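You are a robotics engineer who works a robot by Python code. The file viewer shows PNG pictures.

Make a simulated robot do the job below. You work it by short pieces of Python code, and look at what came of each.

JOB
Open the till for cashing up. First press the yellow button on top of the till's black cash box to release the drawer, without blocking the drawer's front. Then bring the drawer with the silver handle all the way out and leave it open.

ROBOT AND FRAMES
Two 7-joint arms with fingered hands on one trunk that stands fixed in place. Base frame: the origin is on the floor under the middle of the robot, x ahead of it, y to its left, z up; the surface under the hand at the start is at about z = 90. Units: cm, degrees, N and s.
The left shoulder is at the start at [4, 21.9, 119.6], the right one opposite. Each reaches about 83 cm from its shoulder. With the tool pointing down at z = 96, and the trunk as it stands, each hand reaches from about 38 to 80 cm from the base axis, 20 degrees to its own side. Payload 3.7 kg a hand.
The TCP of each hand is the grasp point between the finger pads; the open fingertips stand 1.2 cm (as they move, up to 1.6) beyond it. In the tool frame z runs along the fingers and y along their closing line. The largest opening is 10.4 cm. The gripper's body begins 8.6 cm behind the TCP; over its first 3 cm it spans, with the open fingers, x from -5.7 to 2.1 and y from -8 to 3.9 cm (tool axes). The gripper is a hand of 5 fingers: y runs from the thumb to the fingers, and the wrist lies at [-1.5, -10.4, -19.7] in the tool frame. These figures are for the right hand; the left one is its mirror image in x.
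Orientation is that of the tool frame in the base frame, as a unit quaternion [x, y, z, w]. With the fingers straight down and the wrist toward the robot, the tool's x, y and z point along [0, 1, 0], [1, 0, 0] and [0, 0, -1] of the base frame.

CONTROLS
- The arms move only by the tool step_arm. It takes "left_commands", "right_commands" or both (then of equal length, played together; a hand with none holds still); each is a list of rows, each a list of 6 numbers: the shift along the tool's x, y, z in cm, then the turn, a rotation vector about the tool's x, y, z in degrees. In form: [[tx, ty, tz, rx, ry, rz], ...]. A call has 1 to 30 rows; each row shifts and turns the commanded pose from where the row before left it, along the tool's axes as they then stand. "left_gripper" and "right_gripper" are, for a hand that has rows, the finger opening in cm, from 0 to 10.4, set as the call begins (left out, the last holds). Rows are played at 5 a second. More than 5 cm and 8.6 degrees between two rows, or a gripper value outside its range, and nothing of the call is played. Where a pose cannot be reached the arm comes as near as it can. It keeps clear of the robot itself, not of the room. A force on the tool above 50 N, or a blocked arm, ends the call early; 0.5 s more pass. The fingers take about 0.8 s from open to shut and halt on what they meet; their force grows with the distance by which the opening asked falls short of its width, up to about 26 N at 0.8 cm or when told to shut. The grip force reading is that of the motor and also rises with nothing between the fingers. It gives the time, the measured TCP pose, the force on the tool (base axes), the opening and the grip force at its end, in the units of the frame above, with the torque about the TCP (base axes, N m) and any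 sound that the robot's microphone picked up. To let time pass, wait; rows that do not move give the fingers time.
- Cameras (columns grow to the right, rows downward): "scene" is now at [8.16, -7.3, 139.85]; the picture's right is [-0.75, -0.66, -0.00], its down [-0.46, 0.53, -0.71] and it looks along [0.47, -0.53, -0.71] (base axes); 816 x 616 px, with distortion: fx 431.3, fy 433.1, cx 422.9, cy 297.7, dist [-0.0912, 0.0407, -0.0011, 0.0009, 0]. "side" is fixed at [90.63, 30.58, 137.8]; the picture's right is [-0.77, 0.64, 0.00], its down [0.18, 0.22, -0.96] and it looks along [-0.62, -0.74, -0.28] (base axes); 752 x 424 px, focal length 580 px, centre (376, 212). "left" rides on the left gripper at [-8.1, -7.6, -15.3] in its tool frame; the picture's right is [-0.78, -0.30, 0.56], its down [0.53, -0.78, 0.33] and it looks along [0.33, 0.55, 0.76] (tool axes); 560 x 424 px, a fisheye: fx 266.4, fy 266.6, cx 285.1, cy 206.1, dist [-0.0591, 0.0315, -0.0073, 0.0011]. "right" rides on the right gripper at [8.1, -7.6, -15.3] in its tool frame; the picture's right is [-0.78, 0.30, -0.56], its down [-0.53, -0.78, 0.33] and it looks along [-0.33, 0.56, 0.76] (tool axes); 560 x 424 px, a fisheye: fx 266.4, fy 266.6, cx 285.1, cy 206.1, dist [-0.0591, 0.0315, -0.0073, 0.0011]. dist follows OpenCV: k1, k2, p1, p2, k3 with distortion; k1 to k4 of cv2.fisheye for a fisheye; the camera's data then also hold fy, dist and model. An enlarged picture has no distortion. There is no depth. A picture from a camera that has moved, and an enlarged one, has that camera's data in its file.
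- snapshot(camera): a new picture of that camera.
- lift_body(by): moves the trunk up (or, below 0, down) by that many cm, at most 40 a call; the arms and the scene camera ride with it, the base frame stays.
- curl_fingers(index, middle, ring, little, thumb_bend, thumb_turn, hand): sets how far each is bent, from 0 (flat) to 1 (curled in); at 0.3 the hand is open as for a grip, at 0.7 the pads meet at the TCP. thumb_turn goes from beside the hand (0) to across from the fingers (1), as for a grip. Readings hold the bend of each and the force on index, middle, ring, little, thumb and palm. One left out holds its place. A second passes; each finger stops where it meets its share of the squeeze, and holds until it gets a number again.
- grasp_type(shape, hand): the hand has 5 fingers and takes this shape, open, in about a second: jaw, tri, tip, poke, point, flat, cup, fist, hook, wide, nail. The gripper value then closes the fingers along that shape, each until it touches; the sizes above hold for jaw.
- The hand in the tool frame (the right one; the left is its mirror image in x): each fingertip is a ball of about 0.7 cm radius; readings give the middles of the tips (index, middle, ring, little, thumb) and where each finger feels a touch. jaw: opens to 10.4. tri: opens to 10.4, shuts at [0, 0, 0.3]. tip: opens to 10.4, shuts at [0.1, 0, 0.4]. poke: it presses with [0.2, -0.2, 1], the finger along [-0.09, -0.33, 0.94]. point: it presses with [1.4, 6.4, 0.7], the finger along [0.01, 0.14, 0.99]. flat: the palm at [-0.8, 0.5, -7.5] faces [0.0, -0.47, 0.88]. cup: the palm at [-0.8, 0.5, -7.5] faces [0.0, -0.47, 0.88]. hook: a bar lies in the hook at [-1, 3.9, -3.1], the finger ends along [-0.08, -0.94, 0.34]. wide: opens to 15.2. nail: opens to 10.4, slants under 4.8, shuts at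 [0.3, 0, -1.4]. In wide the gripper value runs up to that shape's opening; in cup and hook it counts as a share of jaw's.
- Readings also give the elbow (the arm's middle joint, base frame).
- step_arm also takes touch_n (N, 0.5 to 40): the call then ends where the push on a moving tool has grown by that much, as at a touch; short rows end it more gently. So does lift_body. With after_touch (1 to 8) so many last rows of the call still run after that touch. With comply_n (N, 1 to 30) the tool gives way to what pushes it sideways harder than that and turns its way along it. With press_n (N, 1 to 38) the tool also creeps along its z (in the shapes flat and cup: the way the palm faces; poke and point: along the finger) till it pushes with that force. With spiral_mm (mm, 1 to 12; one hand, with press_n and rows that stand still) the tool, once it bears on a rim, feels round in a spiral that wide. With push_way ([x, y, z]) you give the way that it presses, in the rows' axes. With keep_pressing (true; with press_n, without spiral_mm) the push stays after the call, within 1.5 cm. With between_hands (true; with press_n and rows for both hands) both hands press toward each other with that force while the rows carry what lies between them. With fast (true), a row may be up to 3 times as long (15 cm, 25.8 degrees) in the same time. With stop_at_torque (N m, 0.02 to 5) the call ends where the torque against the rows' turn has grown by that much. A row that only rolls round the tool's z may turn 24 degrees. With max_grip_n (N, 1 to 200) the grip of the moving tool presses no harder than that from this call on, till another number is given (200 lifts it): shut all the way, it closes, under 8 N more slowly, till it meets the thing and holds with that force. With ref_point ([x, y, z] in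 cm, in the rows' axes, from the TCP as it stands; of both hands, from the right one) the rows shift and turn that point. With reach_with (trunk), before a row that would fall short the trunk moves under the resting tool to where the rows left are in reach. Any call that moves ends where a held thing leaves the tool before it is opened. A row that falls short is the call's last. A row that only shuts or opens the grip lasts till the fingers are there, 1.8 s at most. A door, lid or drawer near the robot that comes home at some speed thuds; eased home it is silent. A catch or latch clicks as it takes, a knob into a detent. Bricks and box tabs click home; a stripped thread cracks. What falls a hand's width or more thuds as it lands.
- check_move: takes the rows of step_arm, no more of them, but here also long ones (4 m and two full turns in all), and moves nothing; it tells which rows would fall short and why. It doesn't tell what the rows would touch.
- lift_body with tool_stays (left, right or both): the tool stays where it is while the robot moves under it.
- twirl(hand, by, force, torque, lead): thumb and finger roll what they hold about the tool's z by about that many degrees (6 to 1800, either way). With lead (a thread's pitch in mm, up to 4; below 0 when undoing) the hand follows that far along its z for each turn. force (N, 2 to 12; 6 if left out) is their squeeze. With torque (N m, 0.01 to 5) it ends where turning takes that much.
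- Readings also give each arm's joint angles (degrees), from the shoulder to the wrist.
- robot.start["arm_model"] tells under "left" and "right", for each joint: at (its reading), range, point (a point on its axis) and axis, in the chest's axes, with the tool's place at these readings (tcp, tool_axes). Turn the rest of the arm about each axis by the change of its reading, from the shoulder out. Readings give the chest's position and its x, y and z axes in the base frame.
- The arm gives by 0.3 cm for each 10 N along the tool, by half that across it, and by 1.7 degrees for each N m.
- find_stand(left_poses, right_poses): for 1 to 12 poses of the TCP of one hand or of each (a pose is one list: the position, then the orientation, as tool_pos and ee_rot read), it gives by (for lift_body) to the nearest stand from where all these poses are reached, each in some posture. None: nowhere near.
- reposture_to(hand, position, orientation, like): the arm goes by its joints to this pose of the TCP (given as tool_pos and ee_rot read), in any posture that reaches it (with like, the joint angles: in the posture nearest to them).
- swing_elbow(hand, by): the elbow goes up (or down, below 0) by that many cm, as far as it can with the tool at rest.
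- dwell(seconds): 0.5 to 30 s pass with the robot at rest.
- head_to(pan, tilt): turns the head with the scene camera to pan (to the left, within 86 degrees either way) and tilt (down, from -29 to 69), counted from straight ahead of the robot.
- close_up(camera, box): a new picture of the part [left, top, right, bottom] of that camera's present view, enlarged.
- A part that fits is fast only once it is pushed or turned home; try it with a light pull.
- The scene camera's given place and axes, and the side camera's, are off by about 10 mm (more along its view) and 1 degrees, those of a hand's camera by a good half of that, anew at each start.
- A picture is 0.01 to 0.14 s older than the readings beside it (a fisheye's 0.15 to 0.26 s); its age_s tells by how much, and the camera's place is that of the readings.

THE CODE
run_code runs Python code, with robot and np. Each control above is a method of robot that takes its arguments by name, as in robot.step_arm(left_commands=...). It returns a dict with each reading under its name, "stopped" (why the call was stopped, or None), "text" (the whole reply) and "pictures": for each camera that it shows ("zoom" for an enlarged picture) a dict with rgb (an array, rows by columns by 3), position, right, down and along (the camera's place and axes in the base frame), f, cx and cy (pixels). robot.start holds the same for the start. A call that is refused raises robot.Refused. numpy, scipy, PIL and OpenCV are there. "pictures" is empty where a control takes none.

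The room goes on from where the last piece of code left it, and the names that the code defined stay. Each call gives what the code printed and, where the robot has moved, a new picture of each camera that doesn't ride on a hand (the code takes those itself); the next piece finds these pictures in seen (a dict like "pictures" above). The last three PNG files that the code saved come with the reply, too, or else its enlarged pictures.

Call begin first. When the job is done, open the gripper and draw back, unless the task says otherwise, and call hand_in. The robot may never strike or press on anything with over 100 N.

Request:
begin()

```text
The code runs in /workdir/runs/start0.
t: 0.0
left_tool_pos: [35.46, -6.68, 124.39]
left_ee_rot: [0.708, 0.706, 0.0, 0.0]
left_wrist_force: [0.0, 0.0, 0.0]
left_torque: [-0.03, -0.02, -0.04]
left_finger_gap: 10.35
left_grasp_force: 0.0
left_shape: jaw
left_bend: [0.3, 0.3, 0.3, 0.3, 0.3, 0.97]
left_finger forces: [0.0, 0.0, 0.1, 0.0, 0.0, 0.1]
left_fingertips: [[-0.54, 5.81, 0.35], [1.13, 5.94, 0.37], [2.8, 6.01, 0.04], [4.27, 5.7, -1.91], [0.04, -5.93, 0.18]]
left_joint angles: [136.5, 8.1, -86.7, 100.8, 100.1, -92.6, 93.3]
left_elbow: [25.57, 24.49, 142.53]
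right_tool_pos: [30.92, -47.85, 125.84]
right_ee_rot: [0.708, 0.706, 0.0, 0.0]
right_wrist_force: [-0.1, 0.0, 0.4]
right_torque: [0.0, 0.02, -0.03]
right_finger_gap: 10.38
right_grasp_force: 0.0
right_shape: jaw
right_bend: [0.3, 0.3, 0.3, 0.3, 0.3, 0.97]
right_finger forces: [0.0, 0.0, 0.0, 0.1, 0.0, 0.0]
right_fingertips: [[0.61, 5.81, 0.27], [-1.09, 5.93, 0.39], [-2.82, 5.87, 0.01], [-4.37, 5.64, -1.92], [-0.04, -5.96, 0.23]]
right_joint angles: [57.2, 96.6, -5.0, 102.9, 99.6, -103.5, 12.6]
right_elbow: [1.88, -53.54, 123.2]
trunk travel left (down, up): [-43.2, 3.9]
chest position: [0.04, -0.31, 119.4]
chest axes: [[1.0, -0.0004, -0.0008], [0.0004, 1.0, 0.0024], [0.0008, -0.0024, 1.0]]
head pan, tilt: [-49.0, 44.8]
at 0 s; pictures: scene, side
```

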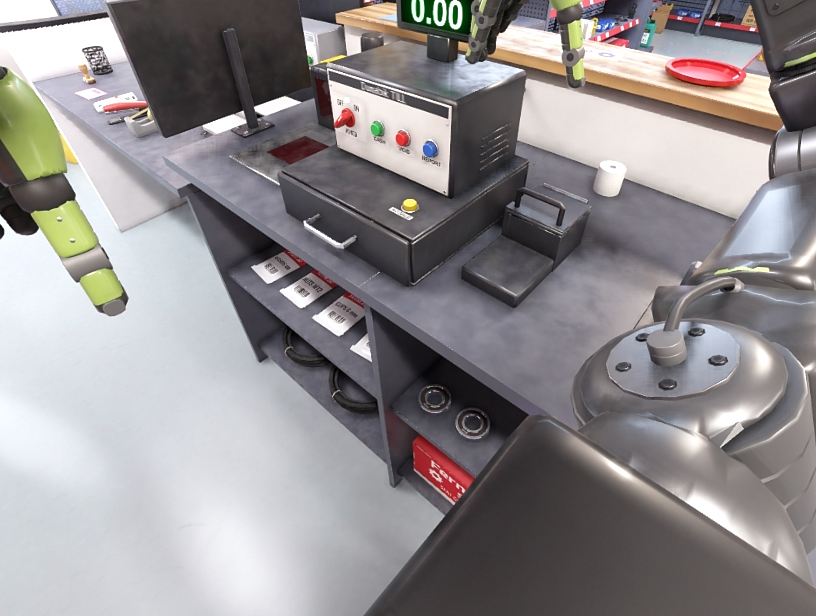

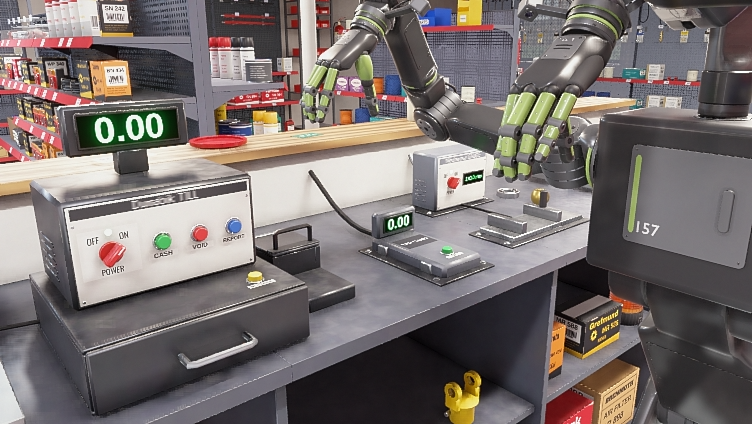

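```python
import numpy as np, cv2, json
from PIL import Image
print(robot.start.keys())
for k,v in robot.start['pictures'].items():
    print(k, {a:(b if a!='rgb' else b.shape) for a,b in v.items()})
print(robot.start['arm_model'])
r=robot.close_up(camera='scene', box=[260,130,500,310])
z1=r['pictures']['zoom']; print({a:(b if a!='rgb' else b.shape) for a,b in z1.items()})
r=robot.close_up(camera='side', box=[60,240,380,424])
z2=r['pictures']['zoom']; print({a:(b if a!='rgb' else b.shape) for a,b in z2.items()})
```

```text
dict_keys(['stopped', 'text', 't', 'left_tool_pos', 'left_ee_rot', 'left_wrist_force', 'left_torque', 'left_finger_gap', 'left_grasp_force', 'left_shape', 'left_bend', 'left_finger forces', 'left_fingertips', 'left_joint angles', 'left_elbow', 'right_tool_pos', 'right_ee_rot', 'right_wrist_force', 'right_torque', 'right_finger_gap', 'right_grasp_force', 'right_shape', 'right_bend', 'right_finger forces', 'right_fingertips', 'right_joint angles', 'right_elbow', 'trunk travel left (down, up)', 'chest position', 'chest axes', 'head pan, tilt', 'pictures', 'arm_model'])
scene {'position': array([  8.16,  -7.3 , 139.85]), 'right': array([-0.7546, -0.6561, -0.001 ]), 'down': array([-0.4626,  0.5331, -0.7084]), 'along': array([ 0.4653, -0.5341, -0.7058]), 'f': 431.3, 'cx': 422.9, 'cy': 297.7, 'fy': 433.1, 'dist': array([-0.0912,  0.0407, -0.0011,  0.0009,  0.    ]), 'model': 'radial', 'age_s': 0.017, 'rgb': (616, 816, 3)}
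right {'position': array([ 23.26, -39.93, 141.08]), 'right': array([ 0.2955, -0.7762,  0.5569]), 'down': array([-0.7769, -0.5345, -0.3328]), 'along': array([ 0.556 , -0.3342, -0.761 ]), 'f': 266.4, 'cx': 285.1, 'cy': 206.1, 'fy': 266.6, 'dist': array([-0.0591,  0.0315, -0.0073,  0.0011]), 'model': 'fisheye', 'age_s': 0.183, 'rgb': (424, 560, 3)}
left {'position': array([ 27.84, -14.87, 139.52]), 'right': array([-0.2969, -0.7747, -0.5584]), 'down': array([-0.7766,  0.5361, -0.3308]), 'along': array([ 0.5556,  0.3354, -0.7608]), 'f': 266.4, 'cx': 285.1, 'cy': 206.1, 'fy': 266.6, 'dist': array([-0.0591,  0.0315, -0.0073,  0.0011]), 'model': 'fisheye', 'age_s': 0.169, 'rgb': (424, 560, 3)}
side {'position': array([ 90.63,  30.58, 137.8 ]), 'right': array([-0.7673,  0.6413,  0.    ]), 'down': array([ 0.1814,  0.2171, -0.9591]), 'along': array([-0.6151, -0.736 , -0.2829]), 'f': 580.0, 'cx': 376.0, 'cy': 212.0, 'age_s': 0.108, 'rgb': (424, 752, 3)}
{'left': {'at': [136.46, 8.09, -86.72, 100.83, 100.08, -92.65, 93.27], 'range': [[-66.0, 170.0], [-23.0, 147.0], [-147.0, 147.0], [2.0, 144.0], [-164.0, 164.0], [-115.0, 115.0], [-172.0, 172.0]], 'point': [[3.9, 15.35, 0.03], [3.9, 22.2, 0.01], [10.39, 23.56, 6.84], [25.63, 24.75, 23.07], [26.3, 15.31, 24.59], [24.83, -4.54, 24.72], [28.14, -4.56, 20.33]], 'axis': [[0.0, -1.0, 0.0024], [-0.7254, 0.0017, 0.6883], [-0.6814, -0.1425, -0.7179], [0.7298, -0.0583, -0.6812], [0.0738, 0.9973, -0.0063], [-0.7969, 0.0551, -0.6017], [-0.6024, 0.0033, 0.7982]], 'slides': [False, False, False, False, False, False, False], 'tcp': [35.29, -6.12, 5.01], 'tool_axes': [[0.0005, 1.0, -0.0038], [1.0, -0.0005, 0.0008], [0.0008, -0.0038, -1.0]]}, 'right': {'at': [57.22, 96.56, -5.02, 102.92, 99.55, -103.45, 12.56], 'range': [[-66.0, 170.0], [-23.0, 147.0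], [-147.0, 147.0], [2.0, 144.0], [-164.0, 164.0], [-115.0, 115.0], [-172.0, 172.0]], 'point': [[3.9, -14.77, 0.1], [3.9, -21.63, 0.11], [2.99, -31.08, 0.73], [2.08, -53.15, 3.73], [7.95, -53.08, 11.3], [20.25, -48.82, 26.37], [23.56, -48.84, 21.98]], 'axis': [[0.0, -1.0, 0.0024], [-0.5407, -0.002, -0.8412], [-0.0962, -0.9933, 0.0642], [-0.7852, 0.1154, 0.6084], [0.6177, 0.2142, 0.7567], [0.1728, -0.9756, 0.1352], [0.6024, -0.0039, -0.7982]], 'slides': [False, False, False, False, False, False, False], 'tcp': [30.71, -47.41, 6.64], 'tool_axes': [[0.0009, 1.0, -0.0042], [1.0, -0.0009, 0.0008], [0.0008, -0.0042, -1.0]]}}
{'position': array([  8.16,  -7.3 , 139.85]), 'right': array([-0.7546, -0.6561, -0.001 ]), 'down': array([-0.4626,  0.5331, -0.7084]), 'along': array([ 0.4653, -0.5341, -0.7058]), 'f': 1436.0, 'cx': 555.8, 'cy': 569.7, 'age_s': 0.017, 'rgb': (612, 816, 3)}
{'position': array([ 90.63,  30.58, 137.8 ]), 'right': array([-0.7673,  0.6413,  0.    ]), 'down': array([ 0.1814,  0.2171, -0.9591]), 'along': array([-0.6151, -0.736 , -0.2829]), 'f': 1336.5, 'cx': 735.5, 'cy': -64.5, 'age_s': 0.108, 'rgb': (424, 752, 3)}
at 0 s; pictures: 002_zoom.png, 003_zoom.png
```

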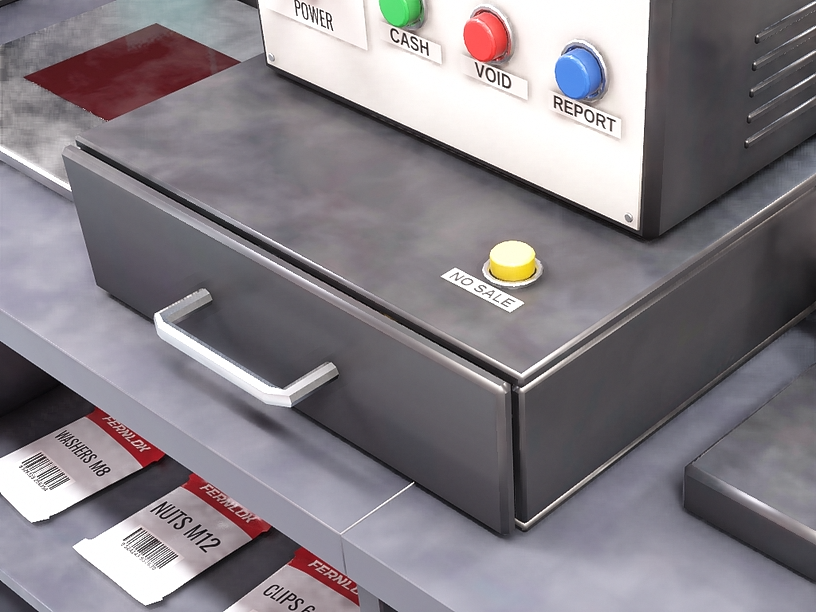

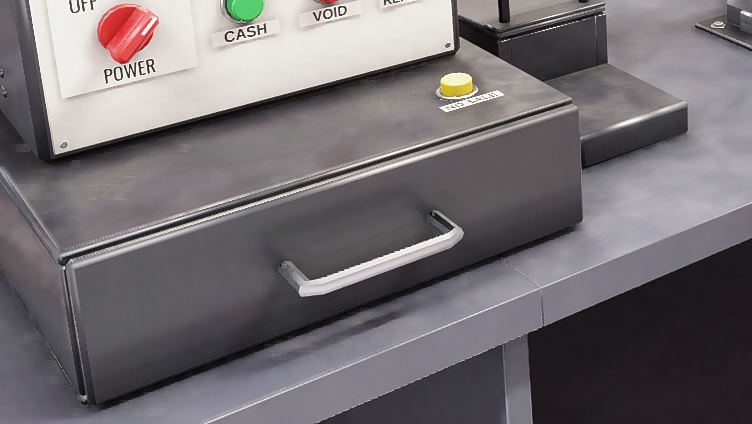

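```python
from scipy.spatial.transform import Rotation as Rot
np.set_printoptions(precision=2, suppress=True)
def ray(c,u,v):
    fx=c['f']; fy=c.get('fy',fx)
    if 'dist' in c and c.get('dist') is not None:
        K=np.array([[fx,0,c['cx']],[0,fy,c['cy']],[0,0,1.]])
        p=np.array([[[u,v]]],float)
        if c['model']=='fisheye': q=cv2.fisheye.undistortPoints(p,K,np.array(c['dist'],float))[0,0]
        else: q=cv2.undistortPoints(p,K,np.array(c['dist'],float))[0,0]
    else: q=[(u-c['cx'])/fx,(v-c['cy'])/fy]
    d=np.array(c['along'])+q[0]*np.array(c['right'])+q[1]*np.array(c['down'])
    return np.array(c['position'],float), d/np.linalg.norm(d)
def tri(*obs):
    A=np.zeros((3,3));b=np.zeros(3);rs=[]
    for c,u,v in obs:
        o,d=ray(c,u,v);M=np.eye(3)-np.outer(d,d);A+=M;b+=M@o;rs.append((o,M))
    p=np.linalg.solve(A,b)
    return p,[round(float(np.linalg.norm(M@(p-o))),2) for o,M in rs]
def onz(c,u,v,z):
    o,d=ray(c,u,v);return o+d*(z-o[2])/d[2]
def proj(c,P):
    P=np.array(P,float)-c['position']
    q=np.array([P@c['right'],P@c['down'],P@c['along']])
    fx=c['f']; fy=c.get('fy',fx)
    if 'dist' in c:
        K=np.array([[fx,0,c['cx']],[0,fy,c['cy']],[0,0,1.]])
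        if c['model']=='fisheye': return cv2.fisheye.projectPoints(q.reshape(1,1,3),np.zeros(3),np.zeros(3),K,np.array(c['dist'],float))[0].ravel()
        return cv2.projectPoints(q.reshape(1,1,3),np.zeros(3),np.zeros(3),K,np.array(c['dist'],float))[0].ravel()
    return np.array([c['cx']+fx*q[0]/q[2],c['cy']+fy*q[1]/q[2]])
pts={'button':((513,253),(456,79)),
'drawer top right':((508,385),(578,106)),
'drawer top left':((66,148),(68,264)),
'drawer bot right':((508,535),(582,222)),
'drawer bot left':((98,291),(92,404)),
'handle root L':((205,296),(286,268)),
'handle root R':((331,370),(435,216)),
'handle L':((160,322),(304,290)),
'handle R':((287,398),(459,235)),
'counter seam':((343,533),(541,289)),
'panel screw R':((628,218),(447,45)),
'panel screw L':((271,58),(63,145)),
}
for k,(a,b) in pts.items(): print(k,*tri((z1,*a),(z2,*b)))
for h in ['left','right']:
    Image.fromarray(robot.start['pictures'][h]['rgb']).save(h+'.png')
```

```text
button [ 49.01 -50.94 101.22] [0.54, 0.54]
drawer top right [ 43.25 -44.16  99.9 ] [0.69, 0.69]
drawer top left [ 76.79 -44.43  99.58] [0.52, 0.52]
drawer bot right [ 43.39 -43.98  90.78] [0.63, 0.63]
drawer bot left [ 76.74 -44.07  90.52] [0.38, 0.38]
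handle root L [ 65.07 -43.75  95.27] [0.58, 0.58]
handle root R [ 54.98 -43.63  95.38] [0.57, 0.57]
handle L [ 65.17 -40.77  95.14] [0.56, 0.56]
handle R [ 54.92 -40.6   95.32] [0.65, 0.65]
counter seam [ 50.04 -39.04  90.22] [0.71, 0.71]
panel screw R [ 46.56 -56.76 101.49] [0.51, 0.51]
panel screw L [ 73.62 -57.03 101.3 ] [0.51, 0.51]
at 0 s; pictures: left.png, right.png
```

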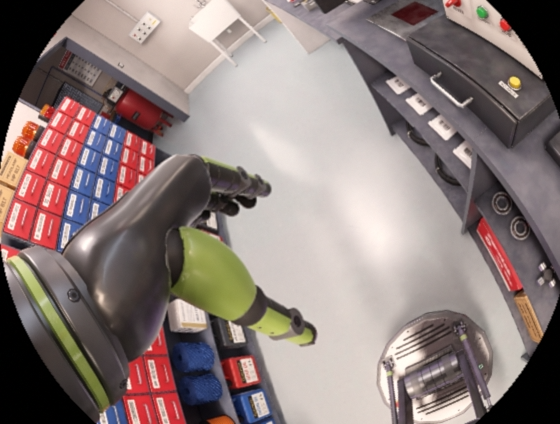

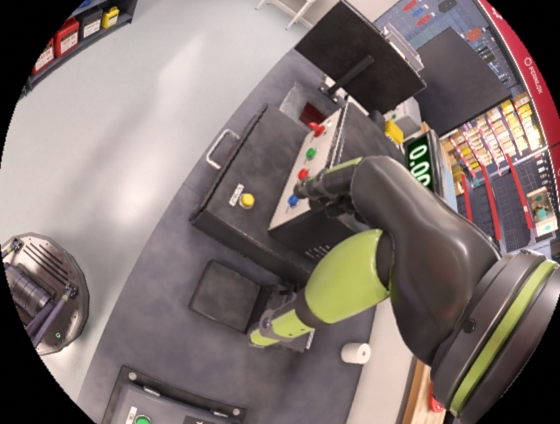

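```python
S=dict(robot.start)
def upd(r):
    global S
    for k,v in r.items():
        if k!='pictures': S[k]=v
    return r
def pose(h):
    return np.array(S[h+'_tool_pos'],float), Rot.from_quat(S[h+'_ee_rot'])
def rows_to(p0,R0,p1,R1,step=3.0,astep=6.0,n=None):
    p1=np.array(p1,float)
    rv=(R0.inv()*R1).as_rotvec()
    if n is None: n=int(max(1,np.ceil(np.linalg.norm(p1-p0)/step),np.ceil(np.degrees(np.linalg.norm(rv))/astep)))
    rows=[];R=R0
    for i in range(n):
        d=R.inv().apply((p1-p0)/n)
        rows.append([float(x) for x in list(d)+list(np.degrees(rv/n))])
        R=R*Rot.from_rotvec(rv/n)
    return rows
def frame(z,y):
    z=np.array(z,float);z/=np.linalg.norm(z);y=np.array(y,float);y-=z*(y@z);y/=np.linalg.norm(y)
    return Rot.from_matrix(np.c_[np.cross(y,z),y,z])
def brief(h):
    print(h,'t',S['t'],'pos',S[h+'_tool_pos'],'rot',S[h+'_ee_rot'],'F',S[h+'_wrist_force'],'T',S[h+'_torque'],'gap',S[h+'_finger_gap'],'ff',S[h+'_finger forces'],'\n  q',S[h+'_joint angles'],'elbow',S[h+'_elbow'],'stopped',S['stopped'])
def move(h,p1,R1=None,step=3.0,astep=6.0,**kw):
    p0,R0=pose(h)
    if R1 is None: R1=R0
    rows=rows_to(p0,R0,p1,R1,step,astep)
    for i in range(0,len(rows),30):
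        r=upd(robot.step_arm(**{h+'_commands':rows[i:i+30]},**kw))
        if r['stopped']: break
    brief(h)
    return r
def check(h,*targets):
    p0,R0=pose(h);rows=[]
    for p1,R1 in targets:
        rows+=rows_to(p0,R0,p1,R1,step=8,astep=20);p0=np.array(p1,float);R0=R1
    r=robot.check_move(**{h+'_commands':rows})
    print(len(rows),r['text']);return r
def snap(cam,name=None):
    c=robot.snapshot(camera=cam)['pictures'][cam]
    if name: Image.fromarray(c['rgb']).save(name)
    return c
upd(robot.head_to(pan=35,tilt=35)); cl=snap('scene','look_left.png')
upd(robot.head_to(pan=-10,tilt=40)); cf=snap('scene','look_front.png')
upd(robot.head_to(pan=-38,tilt=36))
a=np.radians(70)
Rp=frame([0,0,-1],[np.cos(a),-np.sin(a),0])
btn=np.array([49.0,-51,101.7])
tip=np.array([1.4,6.4,0.7])
check('right',(btn+[0,0,20]-Rp.apply(tip),Rp),(btn-Rp.apply(tip),Rp))
```

```text
7 every row is in reach
right fingertips at the last pose, as now bent (base frame): [[48.0, -50.8, 102.2], [46.4, -51.5, 102.1], [44.8, -52.0, 102.5], [43.3, -52.4, 104.4], [43.4, -40.0, 102.3]]
at 5 s; pictures: scene, side, look_left.png, look_front.png
```

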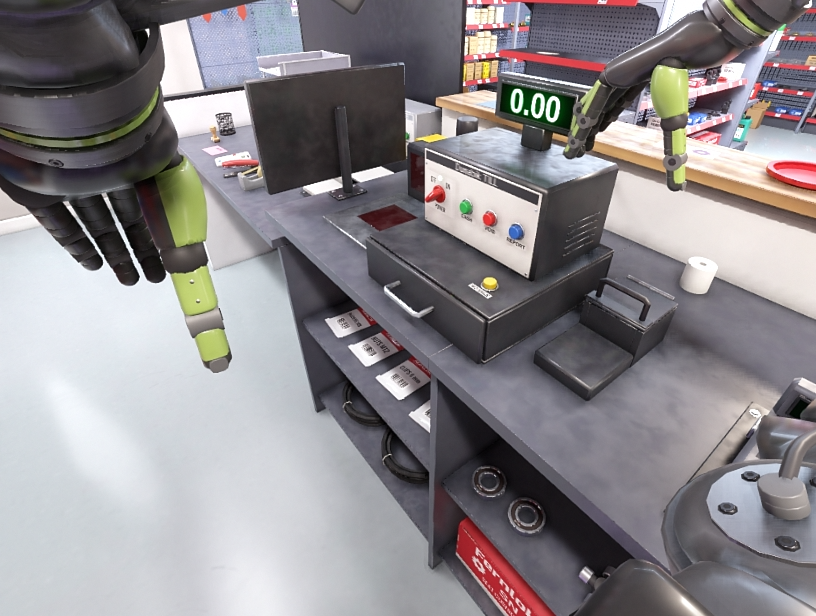

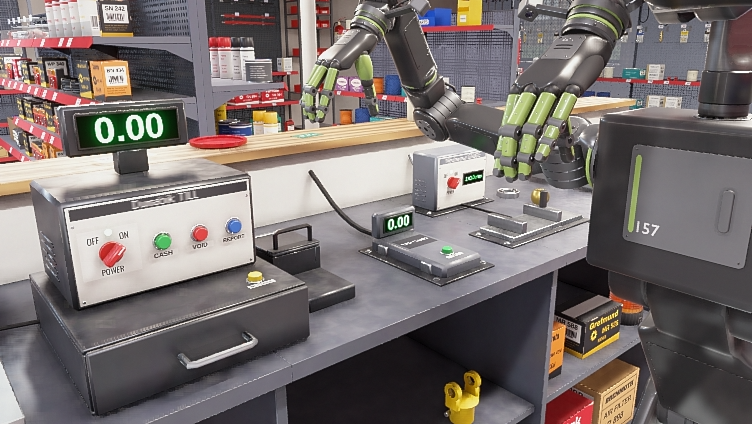

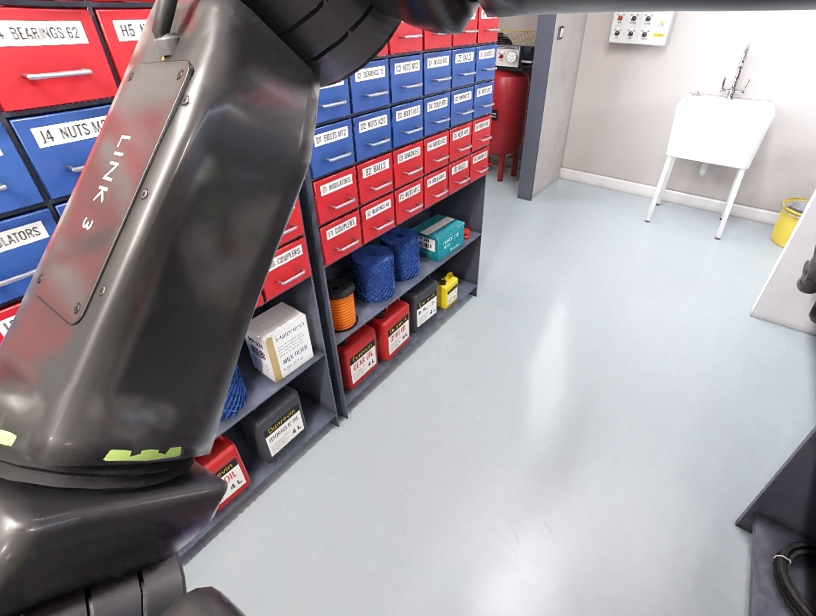

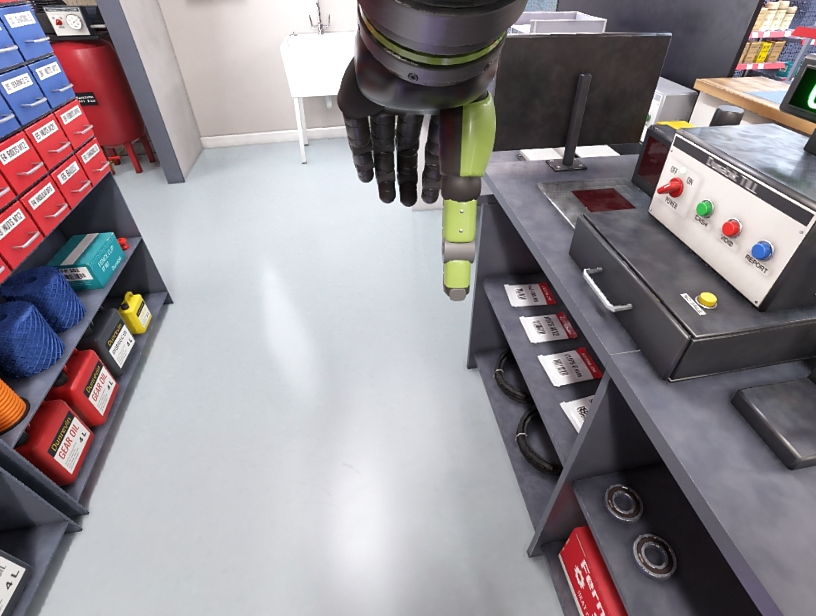

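```python
print(onz(cf,172,303,0),onz(cf,85,513,0), onz(cl,346,418,0))
sc=seen['scene']; sd=seen['side']
for k,(a,b) in {'panel top R':((541,196),(250,175)),'panel top L':((425,148),(60,207)),'blue':((515,232),(234,226)),'display top R':((577,88),(185,99))}.items():
    print(k,*tri((sc,*a),(sd,*b)))
pl,Rl=pose('left')
check('left',([38,22,124],Rl))
```

```text
[194.53  96.82   0.  ] [87.56 97.99  0.  ] [87.1  98.13  0.  ]
panel top R [ 45.82 -56.13 116.32] [0.13, 0.13]
panel top L [ 74.64 -57.26 115.89] [0.28, 0.28]
blue [ 49.62 -55.96 108.51] [0.53, 0.53]
display top R [ 51.02 -68.13 128.68] [0.46, 0.46]
4 every row is in reach
left fingertips at the last pose, as now bent (base frame): [[43.7, 21.5, 123.7], [43.8, 23.2, 123.6], [43.9, 24.9, 124.0], [43.6, 26.4, 125.9], [32.0, 22.1, 123.8]]
at 5 s; pictures: scene, side
```

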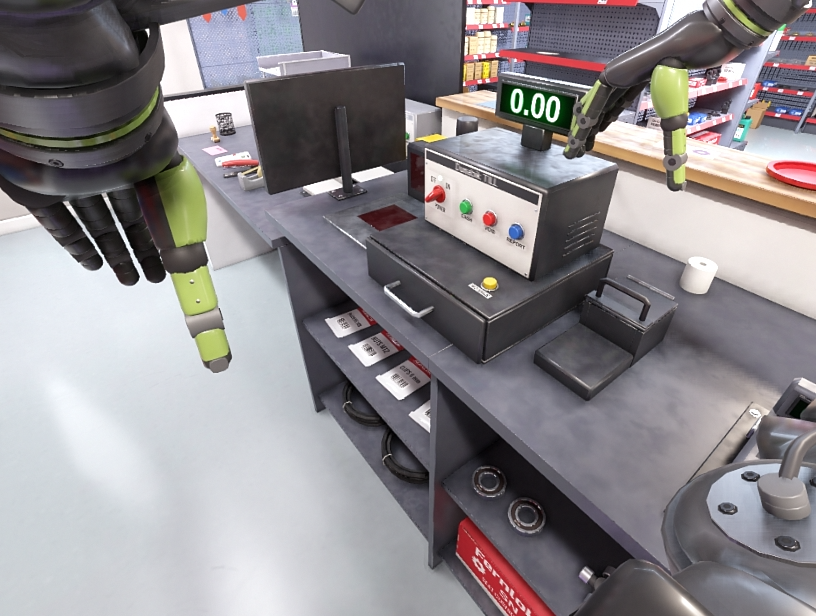

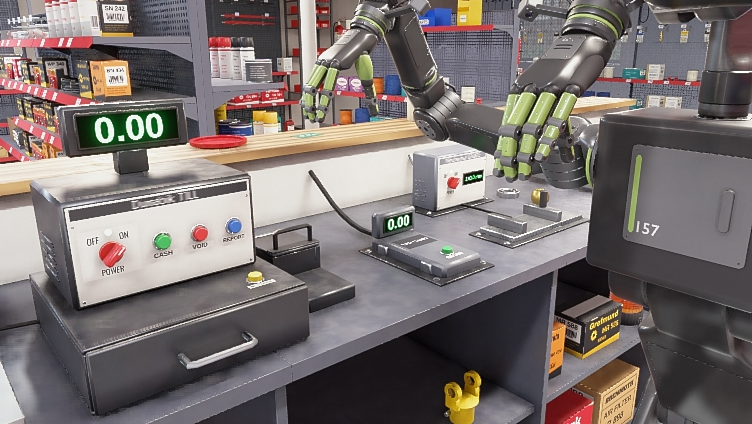

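```python
move('left',[38,24,124],Rl)
r=upd(robot.grasp_type(shape='point',hand='right')); print(r['text'])
move('right',btn+[0,2,20]-Rp.apply(tip),Rp)
print(S['right_fingertips'])
c1=snap('right','r.png')
```

```text
left t 8.0 pos [37.86, 23.9, 124.05] rot [0.708, 0.706, -0.001, -0.001] F [0.1, -0.3, 0.0] T [0.01, 0.01, -0.02] gap 10.35 ff [0.0, 0.0, 0.1, 0.0, 0.0, 0.1] 
  q [132.0, 62.6, -85.1, 120.3, 96.8, -97.0, 58.1] elbow [15.84, 49.15, 130.64] stopped None
t: 9.6
left_tool_pos: [37.86, 23.88, 124.06]
left_ee_rot: [0.708, 0.706, -0.001, -0.001]
left_wrist_force: [0.1, 0.0, -0.2]
left_torque: [-0.02, 0.01, 0.03]
left_finger_gap: 10.35
left_grasp_force: 0.0
left_shape: jaw
left_bend: [0.3, 0.3, 0.3, 0.3, 0.3, 0.97]
left_finger forces: [0.0, 0.0, 0.0, 0.1, 0.0, 0.1]
left_fingertips: [[-0.54, 5.81, 0.35], [1.13, 5.94, 0.37], [2.8, 6.01, 0.04], [4.27, 5.7, -1.91], [0.04, -5.93, 0.18]]
left_joint angles: [132.0, 62.6, -85.0, 120.3, 96.8, -97.0, 58.1]
left_elbow: [15.84, 49.15, 130.64]
right_tool_pos: [31.0, -47.97, 125.95]
right_ee_rot: [0.708, 0.706, 0.0, -0.001]
right_wrist_force: [0.4, -0.2, -1.0]
right_torque: [0.03, 0.0, 0.02]
right_finger_gap: 0.0
right_grasp_force: 0.1
right_shape: point
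right_bend: [0.26, 0.99, 0.96, 0.96, 1.0, 0.61]
right_finger forces: [0.0, 0.0, 0.0, 0.0, 0.0, 0.0]
right_fingertips: [[1.45, 6.33, 0.05], [-1.0, -0.88, -5.61], [-2.55, -1.01, -5.68], [-3.89, -1.0, -6.31], [1.87, 3.46, -2.64]]
right_joint angles: [56.3, 96.3, -4.0, 102.4, 99.4, -103.7, 12.3]
right_elbow: [2.12, -53.61, 123.08]
trunk travel left (down, up): [-43.2, 3.9]
chest position: [0.04, -0.12, 119.42]
chest axes: [[1.0, 0.0, -0.0005], [0.0, 1.0, 0.0008], [0.0005, -0.0008, 1.0]]
head pan, tilt: [-37.9, 36.1]
right t 13.3 pos [45.36, -43.29, 122.5] rot [0.985, 0.174, -0.001, 0.003] F [-0.9, -0.4, -0.1] T [0.0, -0.02, 0.03] gap 0.0 ff [0.0, 0.0, 0.0, 0.1, 0.0, 0.1] 
  q [-16.1, 136.9, 24.5, 94.6, 97.3, -89.0, 91.9] elbow [12.17, -43.21, 141.89] stopped None
[[1.32, 5.98, 0.17], [-1.05, -0.72, -5.7], [-2.57, -0.96, -6.24], [-3.71, -1.02, -6.66], [1.88, 3.06, -2.67]]
at 13 s; pictures: scene, side, r.png
```

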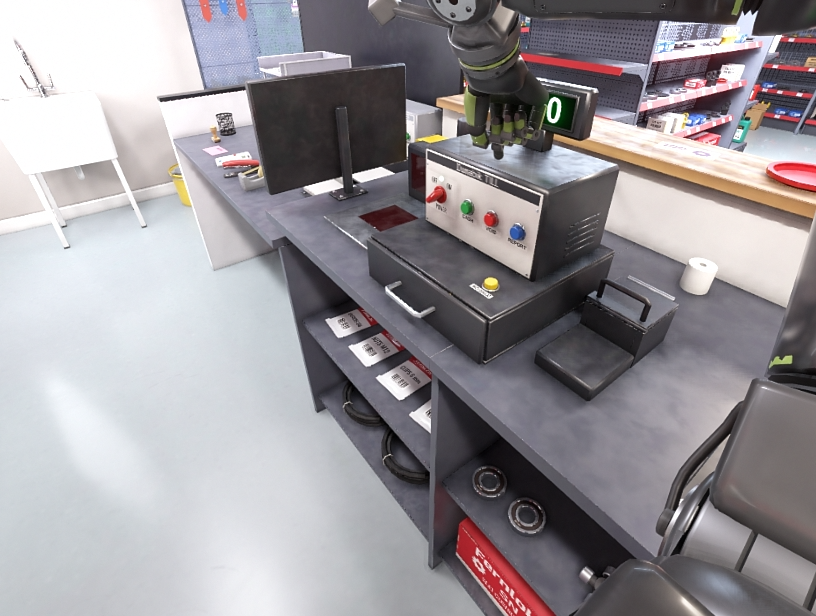

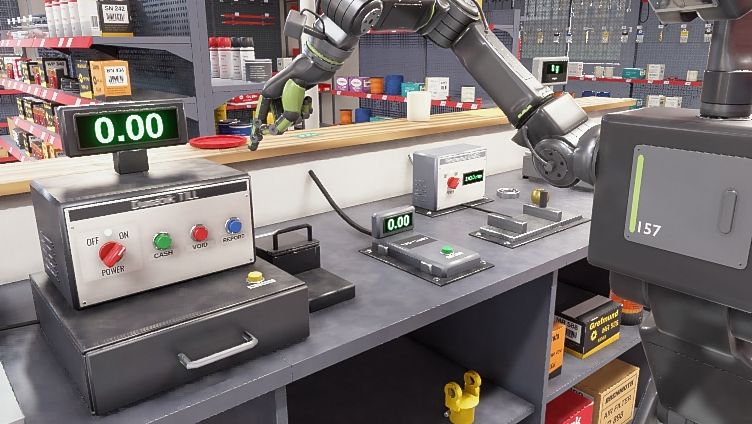

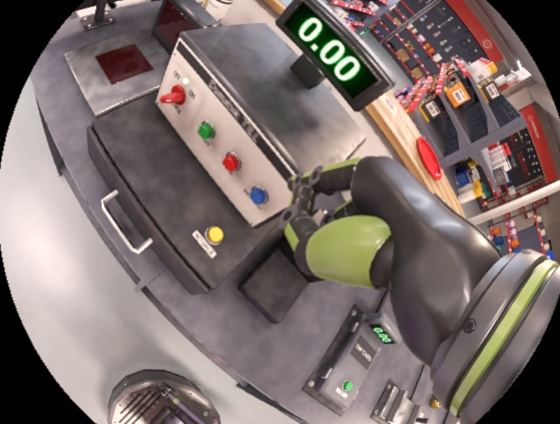

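```python
def zoom(cam,P,half,name=None):
    c=snap(cam); u,v=proj(c,P)
    H,W=c['rgb'].shape[:2]
    hh=half*H/W
    box=[int(max(0,u-half)),int(max(0,v-hh)),int(min(W,u+half)),int(min(H,v+hh))]
    z=robot.close_up(camera=cam,box=box)['pictures']['zoom']
    if name: Image.fromarray(z['rgb']).save(name)
    return z
def tips(h):
    p,R=pose(h);return p+R.apply(np.array(S[h+'_fingertips']))
zr1=zoom('right',btn,60)
move('right',btn+[0,1,6]-Rp.apply(tip),Rp,step=2)
upd(robot.dwell(seconds=0.5));brief('right')
print(S['right_fingertips'],tips('right'))
zr2=zoom('right',btn+[0,0,2],70,'a.png'); zs=zoom('scene',btn+[0,0,3],70,'b.png'); zd=zoom('side',btn+[0,0,3],70,'c.png')
def yellow(z):
    hsv=cv2.cvtColor(z['rgb'],cv2.COLOR_RGB2HSV)
    m=((hsv[...,0]>20)&(hsv[...,0]<33)&(hsv[...,1]>90)&(hsv[...,2]>170)).astype(np.uint8)
    n,lab,st,ce=cv2.connectedComponentsWithStats(m);i=1+np.argmax(st[1:,4]);return ce[i],st[i]
for z in (zr1,zr2,zs,zd): print(yellow(z),'tip',proj(z,tips('right')[0]),'btn',proj(z,btn))
```

```text
right t 15.4 pos [45.7, -44.49, 108.38] rot [0.985, 0.174, 0.001, -0.001] F [0.4, -0.3, 0.2] T [0.0, 0.02, -0.02] gap 0.0 ff [0.1, 0.0, 0.0, 0.1, 0.1, 0.1] 
  q [-26.1, 129.3, 19.1, 106.4, 83.9, -77.7, 107.2] elbow [14.88, -45.71, 137.06] stopped None
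right t 15.9 pos [45.72, -44.48, 108.39] rot [0.985, 0.174, 0.002, -0.001] F [-0.8, -0.4, 0.0] T [-0.03, -0.01, -0.02] gap 0.0 ff [0.1, 0.0, 0.0, 0.0, 0.0, 0.1] 
  q [-26.1, 129.3, 19.1, 106.4, 83.9, -77.7, 107.2] elbow [14.88, -45.71, 137.06] stopped None
[[1.32, 5.98, 0.17], [-1.05, -0.72, -5.7], [-2.57, -0.96, -6.24], [-3.71, -1.02, -6.66], [1.88, 3.06, -2.67]] [[ 49.01 -49.65 108.22]
 [ 44.47 -44.18 114.09]
 [ 42.95 -44.48 114.62]
 [ 41.86 -44.81 115.04]
 [ 48.53 -46.72 111.06]]
(array([271.03, 303.14]), array([250, 269,  68,  66, 918], dtype=int32)) tip [357.16 240.75] btn [308.19 272.41]
(array([495.33, 478.27]), array([  406,   381,   154,   179, 18423], dtype=int32)) tip [361.65 239.64] btn [247.99 310.49]
(array([386.45, 416.64]), array([ 341,  384,   88,   53, 2088], dtype=int32)) tip [383.13 213.84] btn [395.86 398.65]
(array([394.89, 356.92]), array([ 356,  332,   83,   44, 2073], dtype=int32)) tip [393.84 113.96] btn [385.26 303.98]
at 16 s; pictures: scene, side, a.png, b.png, c.png
```

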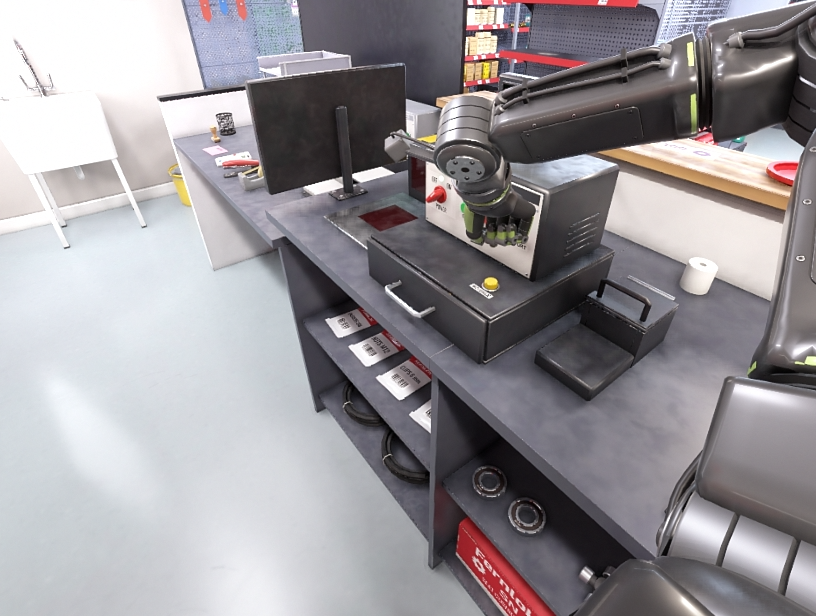

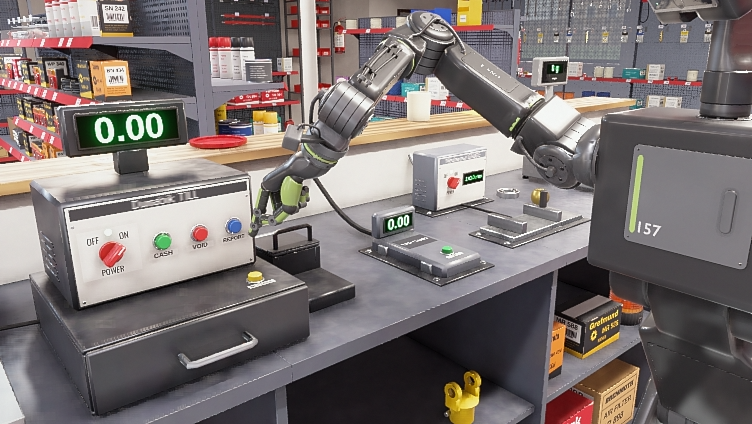

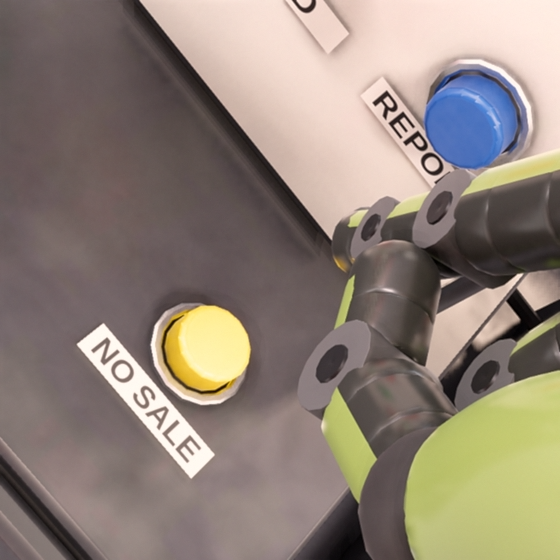

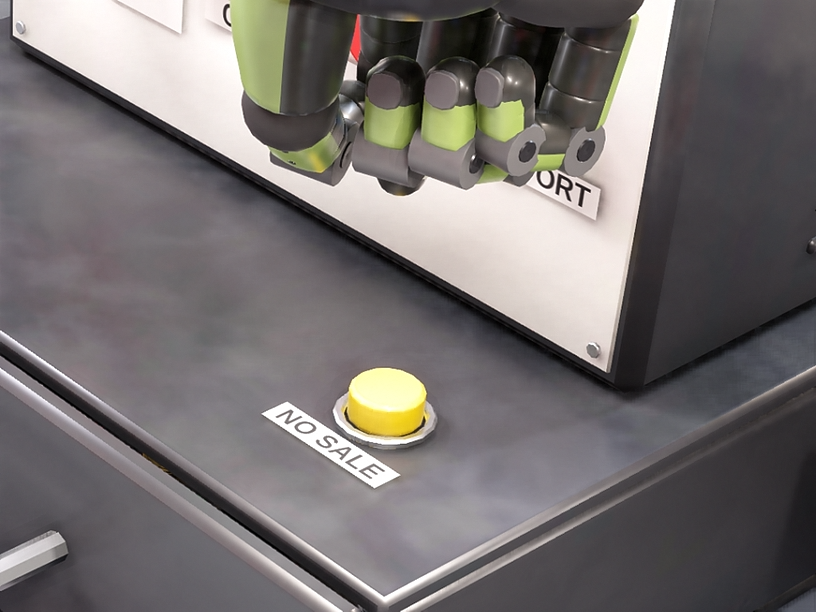

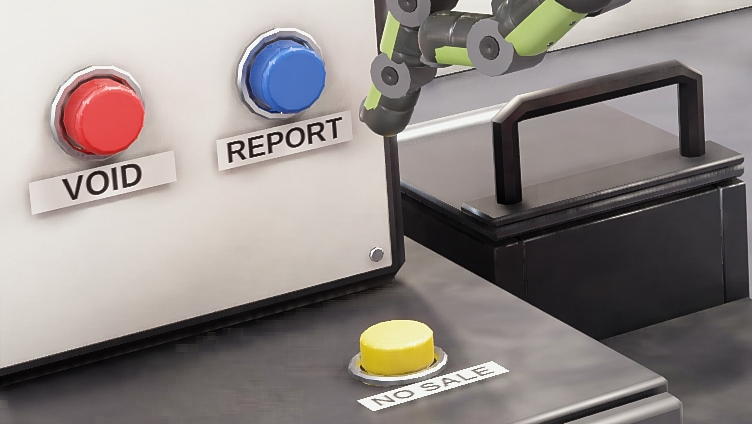

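```python
print(tri((zs,387,386),(zd,396,333),(zr2,215,342)))
print(tri((zs,370,430),(zd,406.8,331),(zr2,221,342)))
print(tri((zd,406.8,331),(zr2,221,342)))
print('tip',tri((zs,400,170),(zd,383,116),(zr2,355,240)))
print('blue',tri((zd,307,78),(zr2,468,128)))
Image.fromarray(zr1['rgb']).save('a.png')
```

```text
(array([ 49.09, -50.2 , 101.5 ]), [0.85, 0.44, 0.49])
(array([ 48.86, -49.97, 101.14]), [0.05, 0.03, 0.08])
(array([ 48.8 , -50.1 , 101.04]), [0.0, 0.0])
tip (array([ 49.2 , -49.92, 108.5 ]), [0.83, 0.35, 0.53])
blue (array([ 49.17, -55.02, 108.09]), [0.06, 0.06])
at 16 s; pictures: a.png
```

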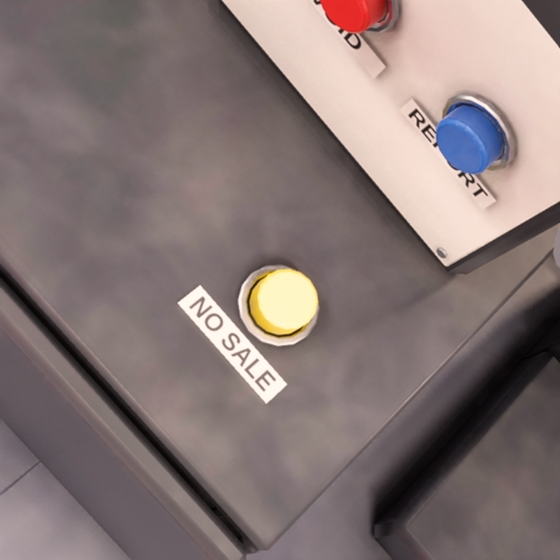

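```python
btn=np.array([48.85,-50.0,101.1])
ti=np.array(S['right_fingertips'][0])
move('right',btn+[0,0,1.7]-Rp.apply(ti),Rp,step=1.5)
upd(robot.dwell(seconds=0.5));brief('right')
print(tips('right'))
zr2=zoom('right',btn+[0,0,1],60,'a.png'); zs=zoom('scene',btn+[0,0,2],70,'b.png'); zd=zoom('side',btn+[0,0,2],70,'c.png')
```

```text
right t 17.2 pos [45.43, -44.72, 102.99] rot [0.985, 0.174, 0.002, -0.001] F [0.6, -1.3, -0.2] T [0.01, 0.01, -0.02] gap 0.0 ff [0.1, 0.0, 0.1, 0.0, 0.0, 0.1] 
  q [-31.9, 127.9, 17.1, 108.9, 77.9, -73.1, 113.7] elbow [16.31, -46.78, 135.5] stopped None
right t 17.7 pos [45.44, -44.73, 103.0] rot [0.985, 0.174, 0.002, -0.001] F [-0.2, -0.2, 0.1] T [0.03, -0.01, 0.02] gap 0.0 ff [0.1, 0.1, 0.0, 0.0, 0.0, 0.1] 
  q [-31.9, 127.9, 17.1, 108.8, 77.9, -73.1, 113.7] elbow [16.31, -46.78, 135.5] stopped None
[[ 48.73 -49.9  102.83]
 [ 44.19 -44.43 108.7 ]
 [ 42.67 -44.73 109.23]
 [ 41.58 -45.06 109.65]
 [ 48.25 -46.97 105.67]]
at 18 s; pictures: scene, side, a.png, b.png, c.png
```

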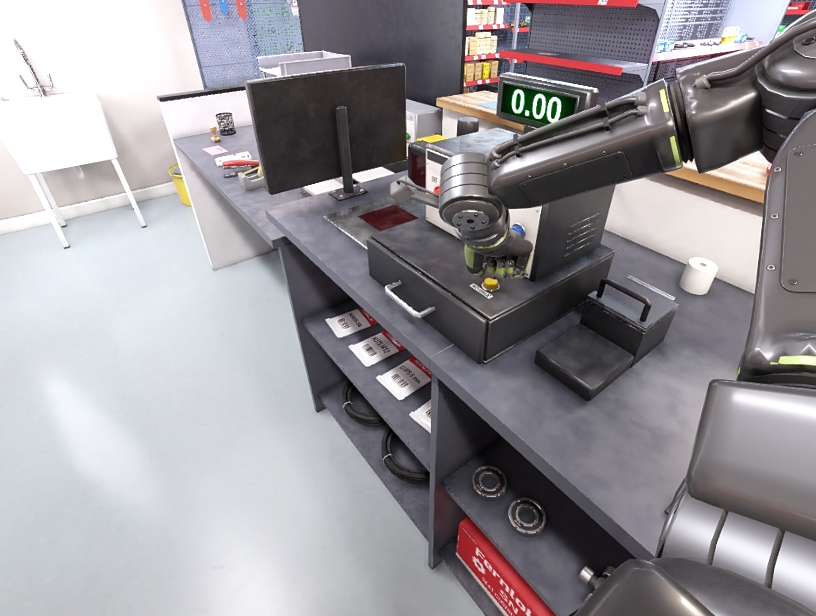

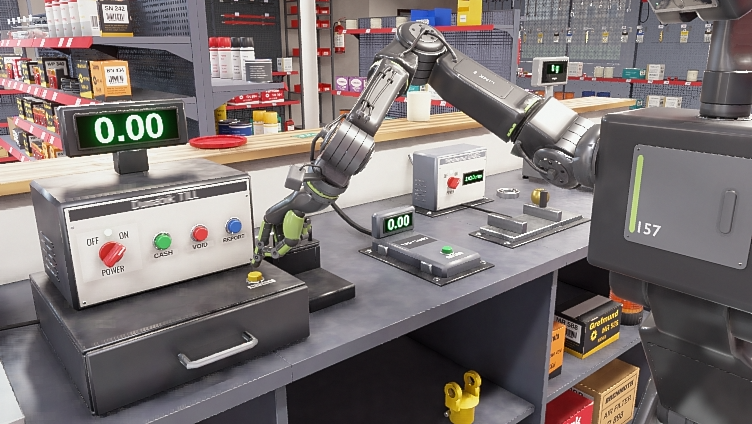

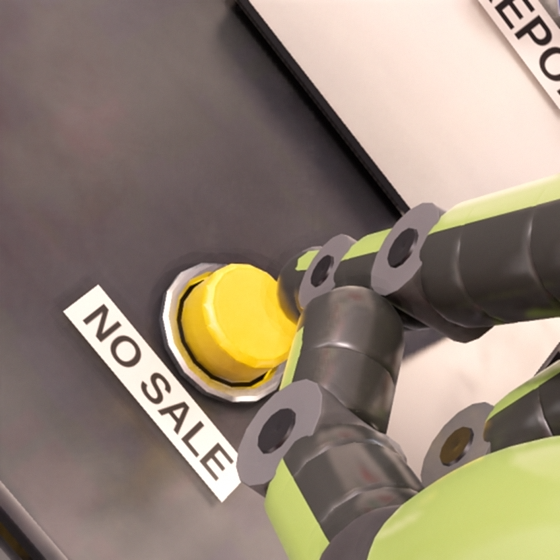

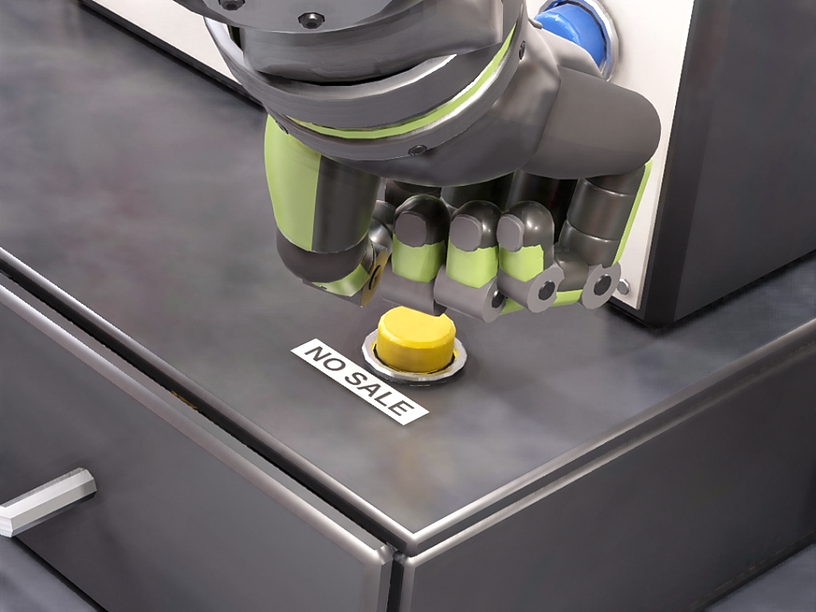

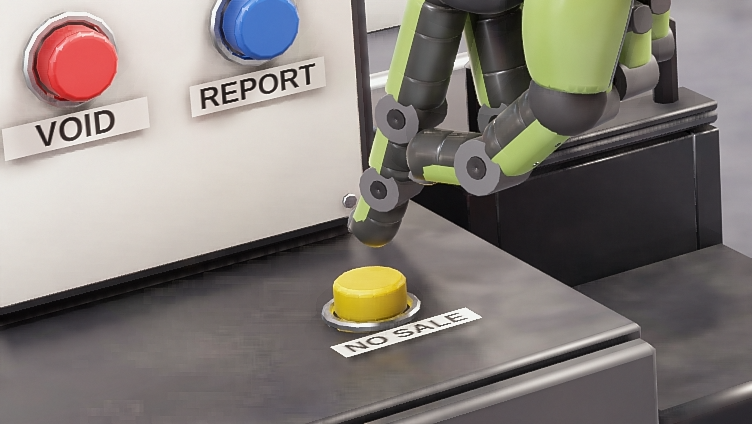

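```python
r=upd(robot.step_arm(right_commands=[[0,0,0.2,0,0,0]]*10,touch_n=7))
print(r['text']); print(tips('right'))
zd=zoom('side',btn+[0,0,0],90,'c.png')
```

```text
t: 20.0
left_tool_pos: [37.88, 24.05, 124.04]
left_ee_rot: [0.707, 0.707, -0.001, -0.001]
left_wrist_force: [-0.3, 0.2, -0.1]
left_torque: [-0.01, -0.01, -0.02]
left_finger_gap: 10.35
left_grasp_force: 0.0
left_shape: jaw
left_bend: [0.3, 0.3, 0.3, 0.3, 0.3, 0.97]
left_finger forces: [0.1, 0.0, 0.0, 0.0, 0.0, 0.0]
left_fingertips: [[-0.54, 5.81, 0.35], [1.13, 5.94, 0.37], [2.8, 6.01, 0.04], [4.27, 5.7, -1.91], [0.04, -5.93, 0.18]]
left_joint angles: [133.4, 62.8, -86.7, 120.5, 97.1, -96.3, 58.1]
left_elbow: [15.92, 49.02, 130.78]
right_tool_pos: [45.42, -44.77, 100.87]
right_ee_rot: [0.985, 0.175, 0.001, 0.0]
right_wrist_force: [0.3, 1.8, 1.1]
right_torque: [-0.12, -0.03, -0.01]
right_finger_gap: 9.59
right_grasp_force: 0.1
right_shape: point
right_bend: [0.28, 1.0, 1.0, 1.0, 0.99, 0.87]
right_finger forces: [1.6, 0.0, 0.1, 0.1, 0.0, 0.0]
right_fingertips: [[1.37, 6.53, -0.38], [-1.05, -0.72, -5.7], [-2.57, -0.96, -6.24], [-3.71, -1.02, -6.66], [1.88, 3.06, -2.67]]
right_touch: [[1.63, 6.89, 0.16], -, -, -, -]
right_joint angles: [-35.0, 128.0, 17.0, 109.0, 75.6, -71.4, 116.4]
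right_elbow: [16.96, -46.39, 134.7]
right joints allow a turn about the tool's z of: [100.0, -230.0]
trunk travel left (down, up): [-43.2, 3.9]
chest position: [0.14, 0.06, 119.47]
chest axes: [[1.0, 0.0, -0.0012], [0.0, 1.0, 0.0], [0.0012, 0.0, 1.0]]
head pan, tilt: [-37.9, 36.1]
heard: click
[[ 48.95 -50.43 101.25]
 [ 44.18 -44.46 106.57]
 [ 42.66 -44.76 107.1 ]
 [ 41.57 -45.09 107.52]
 [ 48.23 -47.   103.54]]
at 20 s; pictures: scene, side, c.png
```

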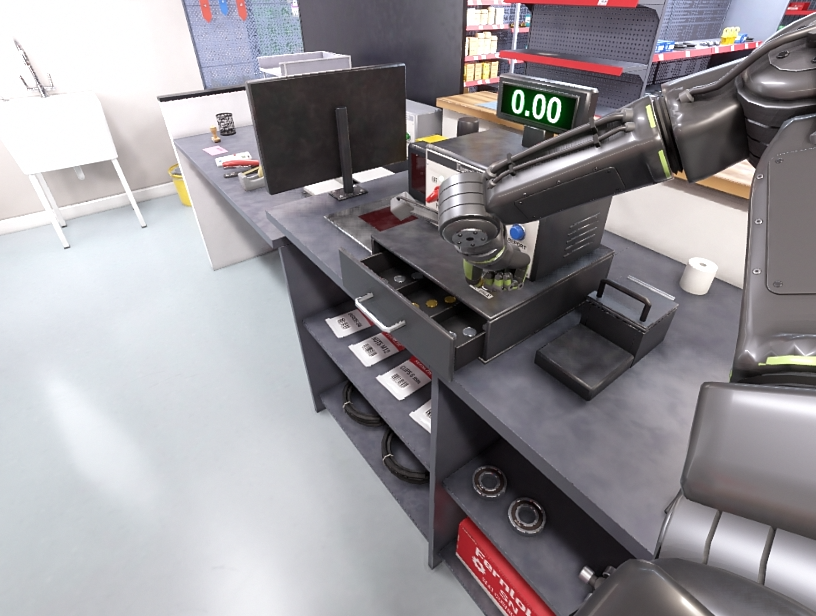

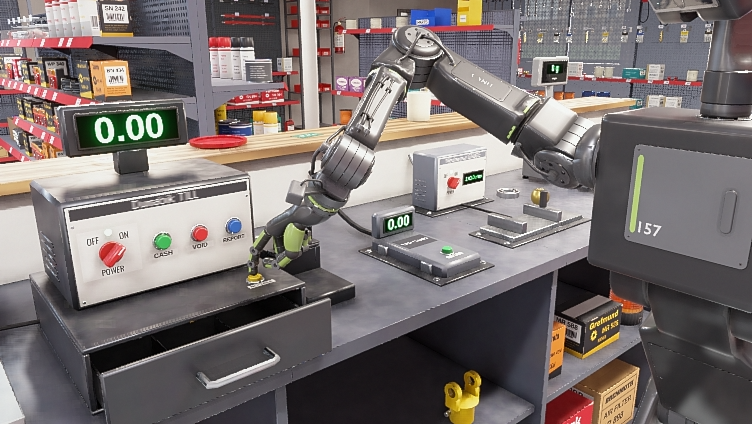

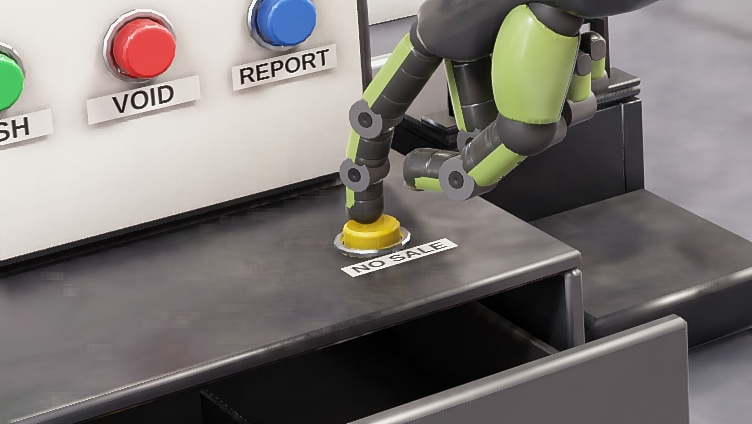

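```python
p,R=pose('right')
move('right',p+[0,0,4],Rp,step=2)
move('right',[48,-32,114],Rp,step=3)
hd=np.array([60,-34,95])
zr=zoom('right',hd,110,'a.png'); zs=zoom('scene',hd,100,'b.png'); zd=zoom('side',hd,130,'c.png')
```

```text
right t 20.9 pos [45.22, -44.79, 104.89] rot [0.985, 0.175, 0.002, -0.002] F [-0.3, 0.5, -0.8] T [0.0, 0.02, 0.01] gap 9.59 ff [0.0, 0.0, 0.0, 0.0, 0.0, 0.0] 
  q [-29.2, 127.9, 17.4, 108.3, 79.9, -74.8, 111.1] elbow [15.42, -46.49, 135.98] stopped None
right t 23.2 pos [48.43, -31.86, 113.92] rot [0.985, 0.175, -0.002, 0.001] F [-0.5, 0.3, 0.6] T [0.01, -0.01, -0.03] gap 9.59 ff [0.0, 0.0, 0.0, 0.0, 0.0, 0.0] 
  q [-39.2, 139.9, 46.5, 101.6, 91.4, -94.8, 115.0] elbow [21.06, -41.23, 138.06] stopped None
at 23 s; pictures: scene, side, a.png, b.png, c.png
```

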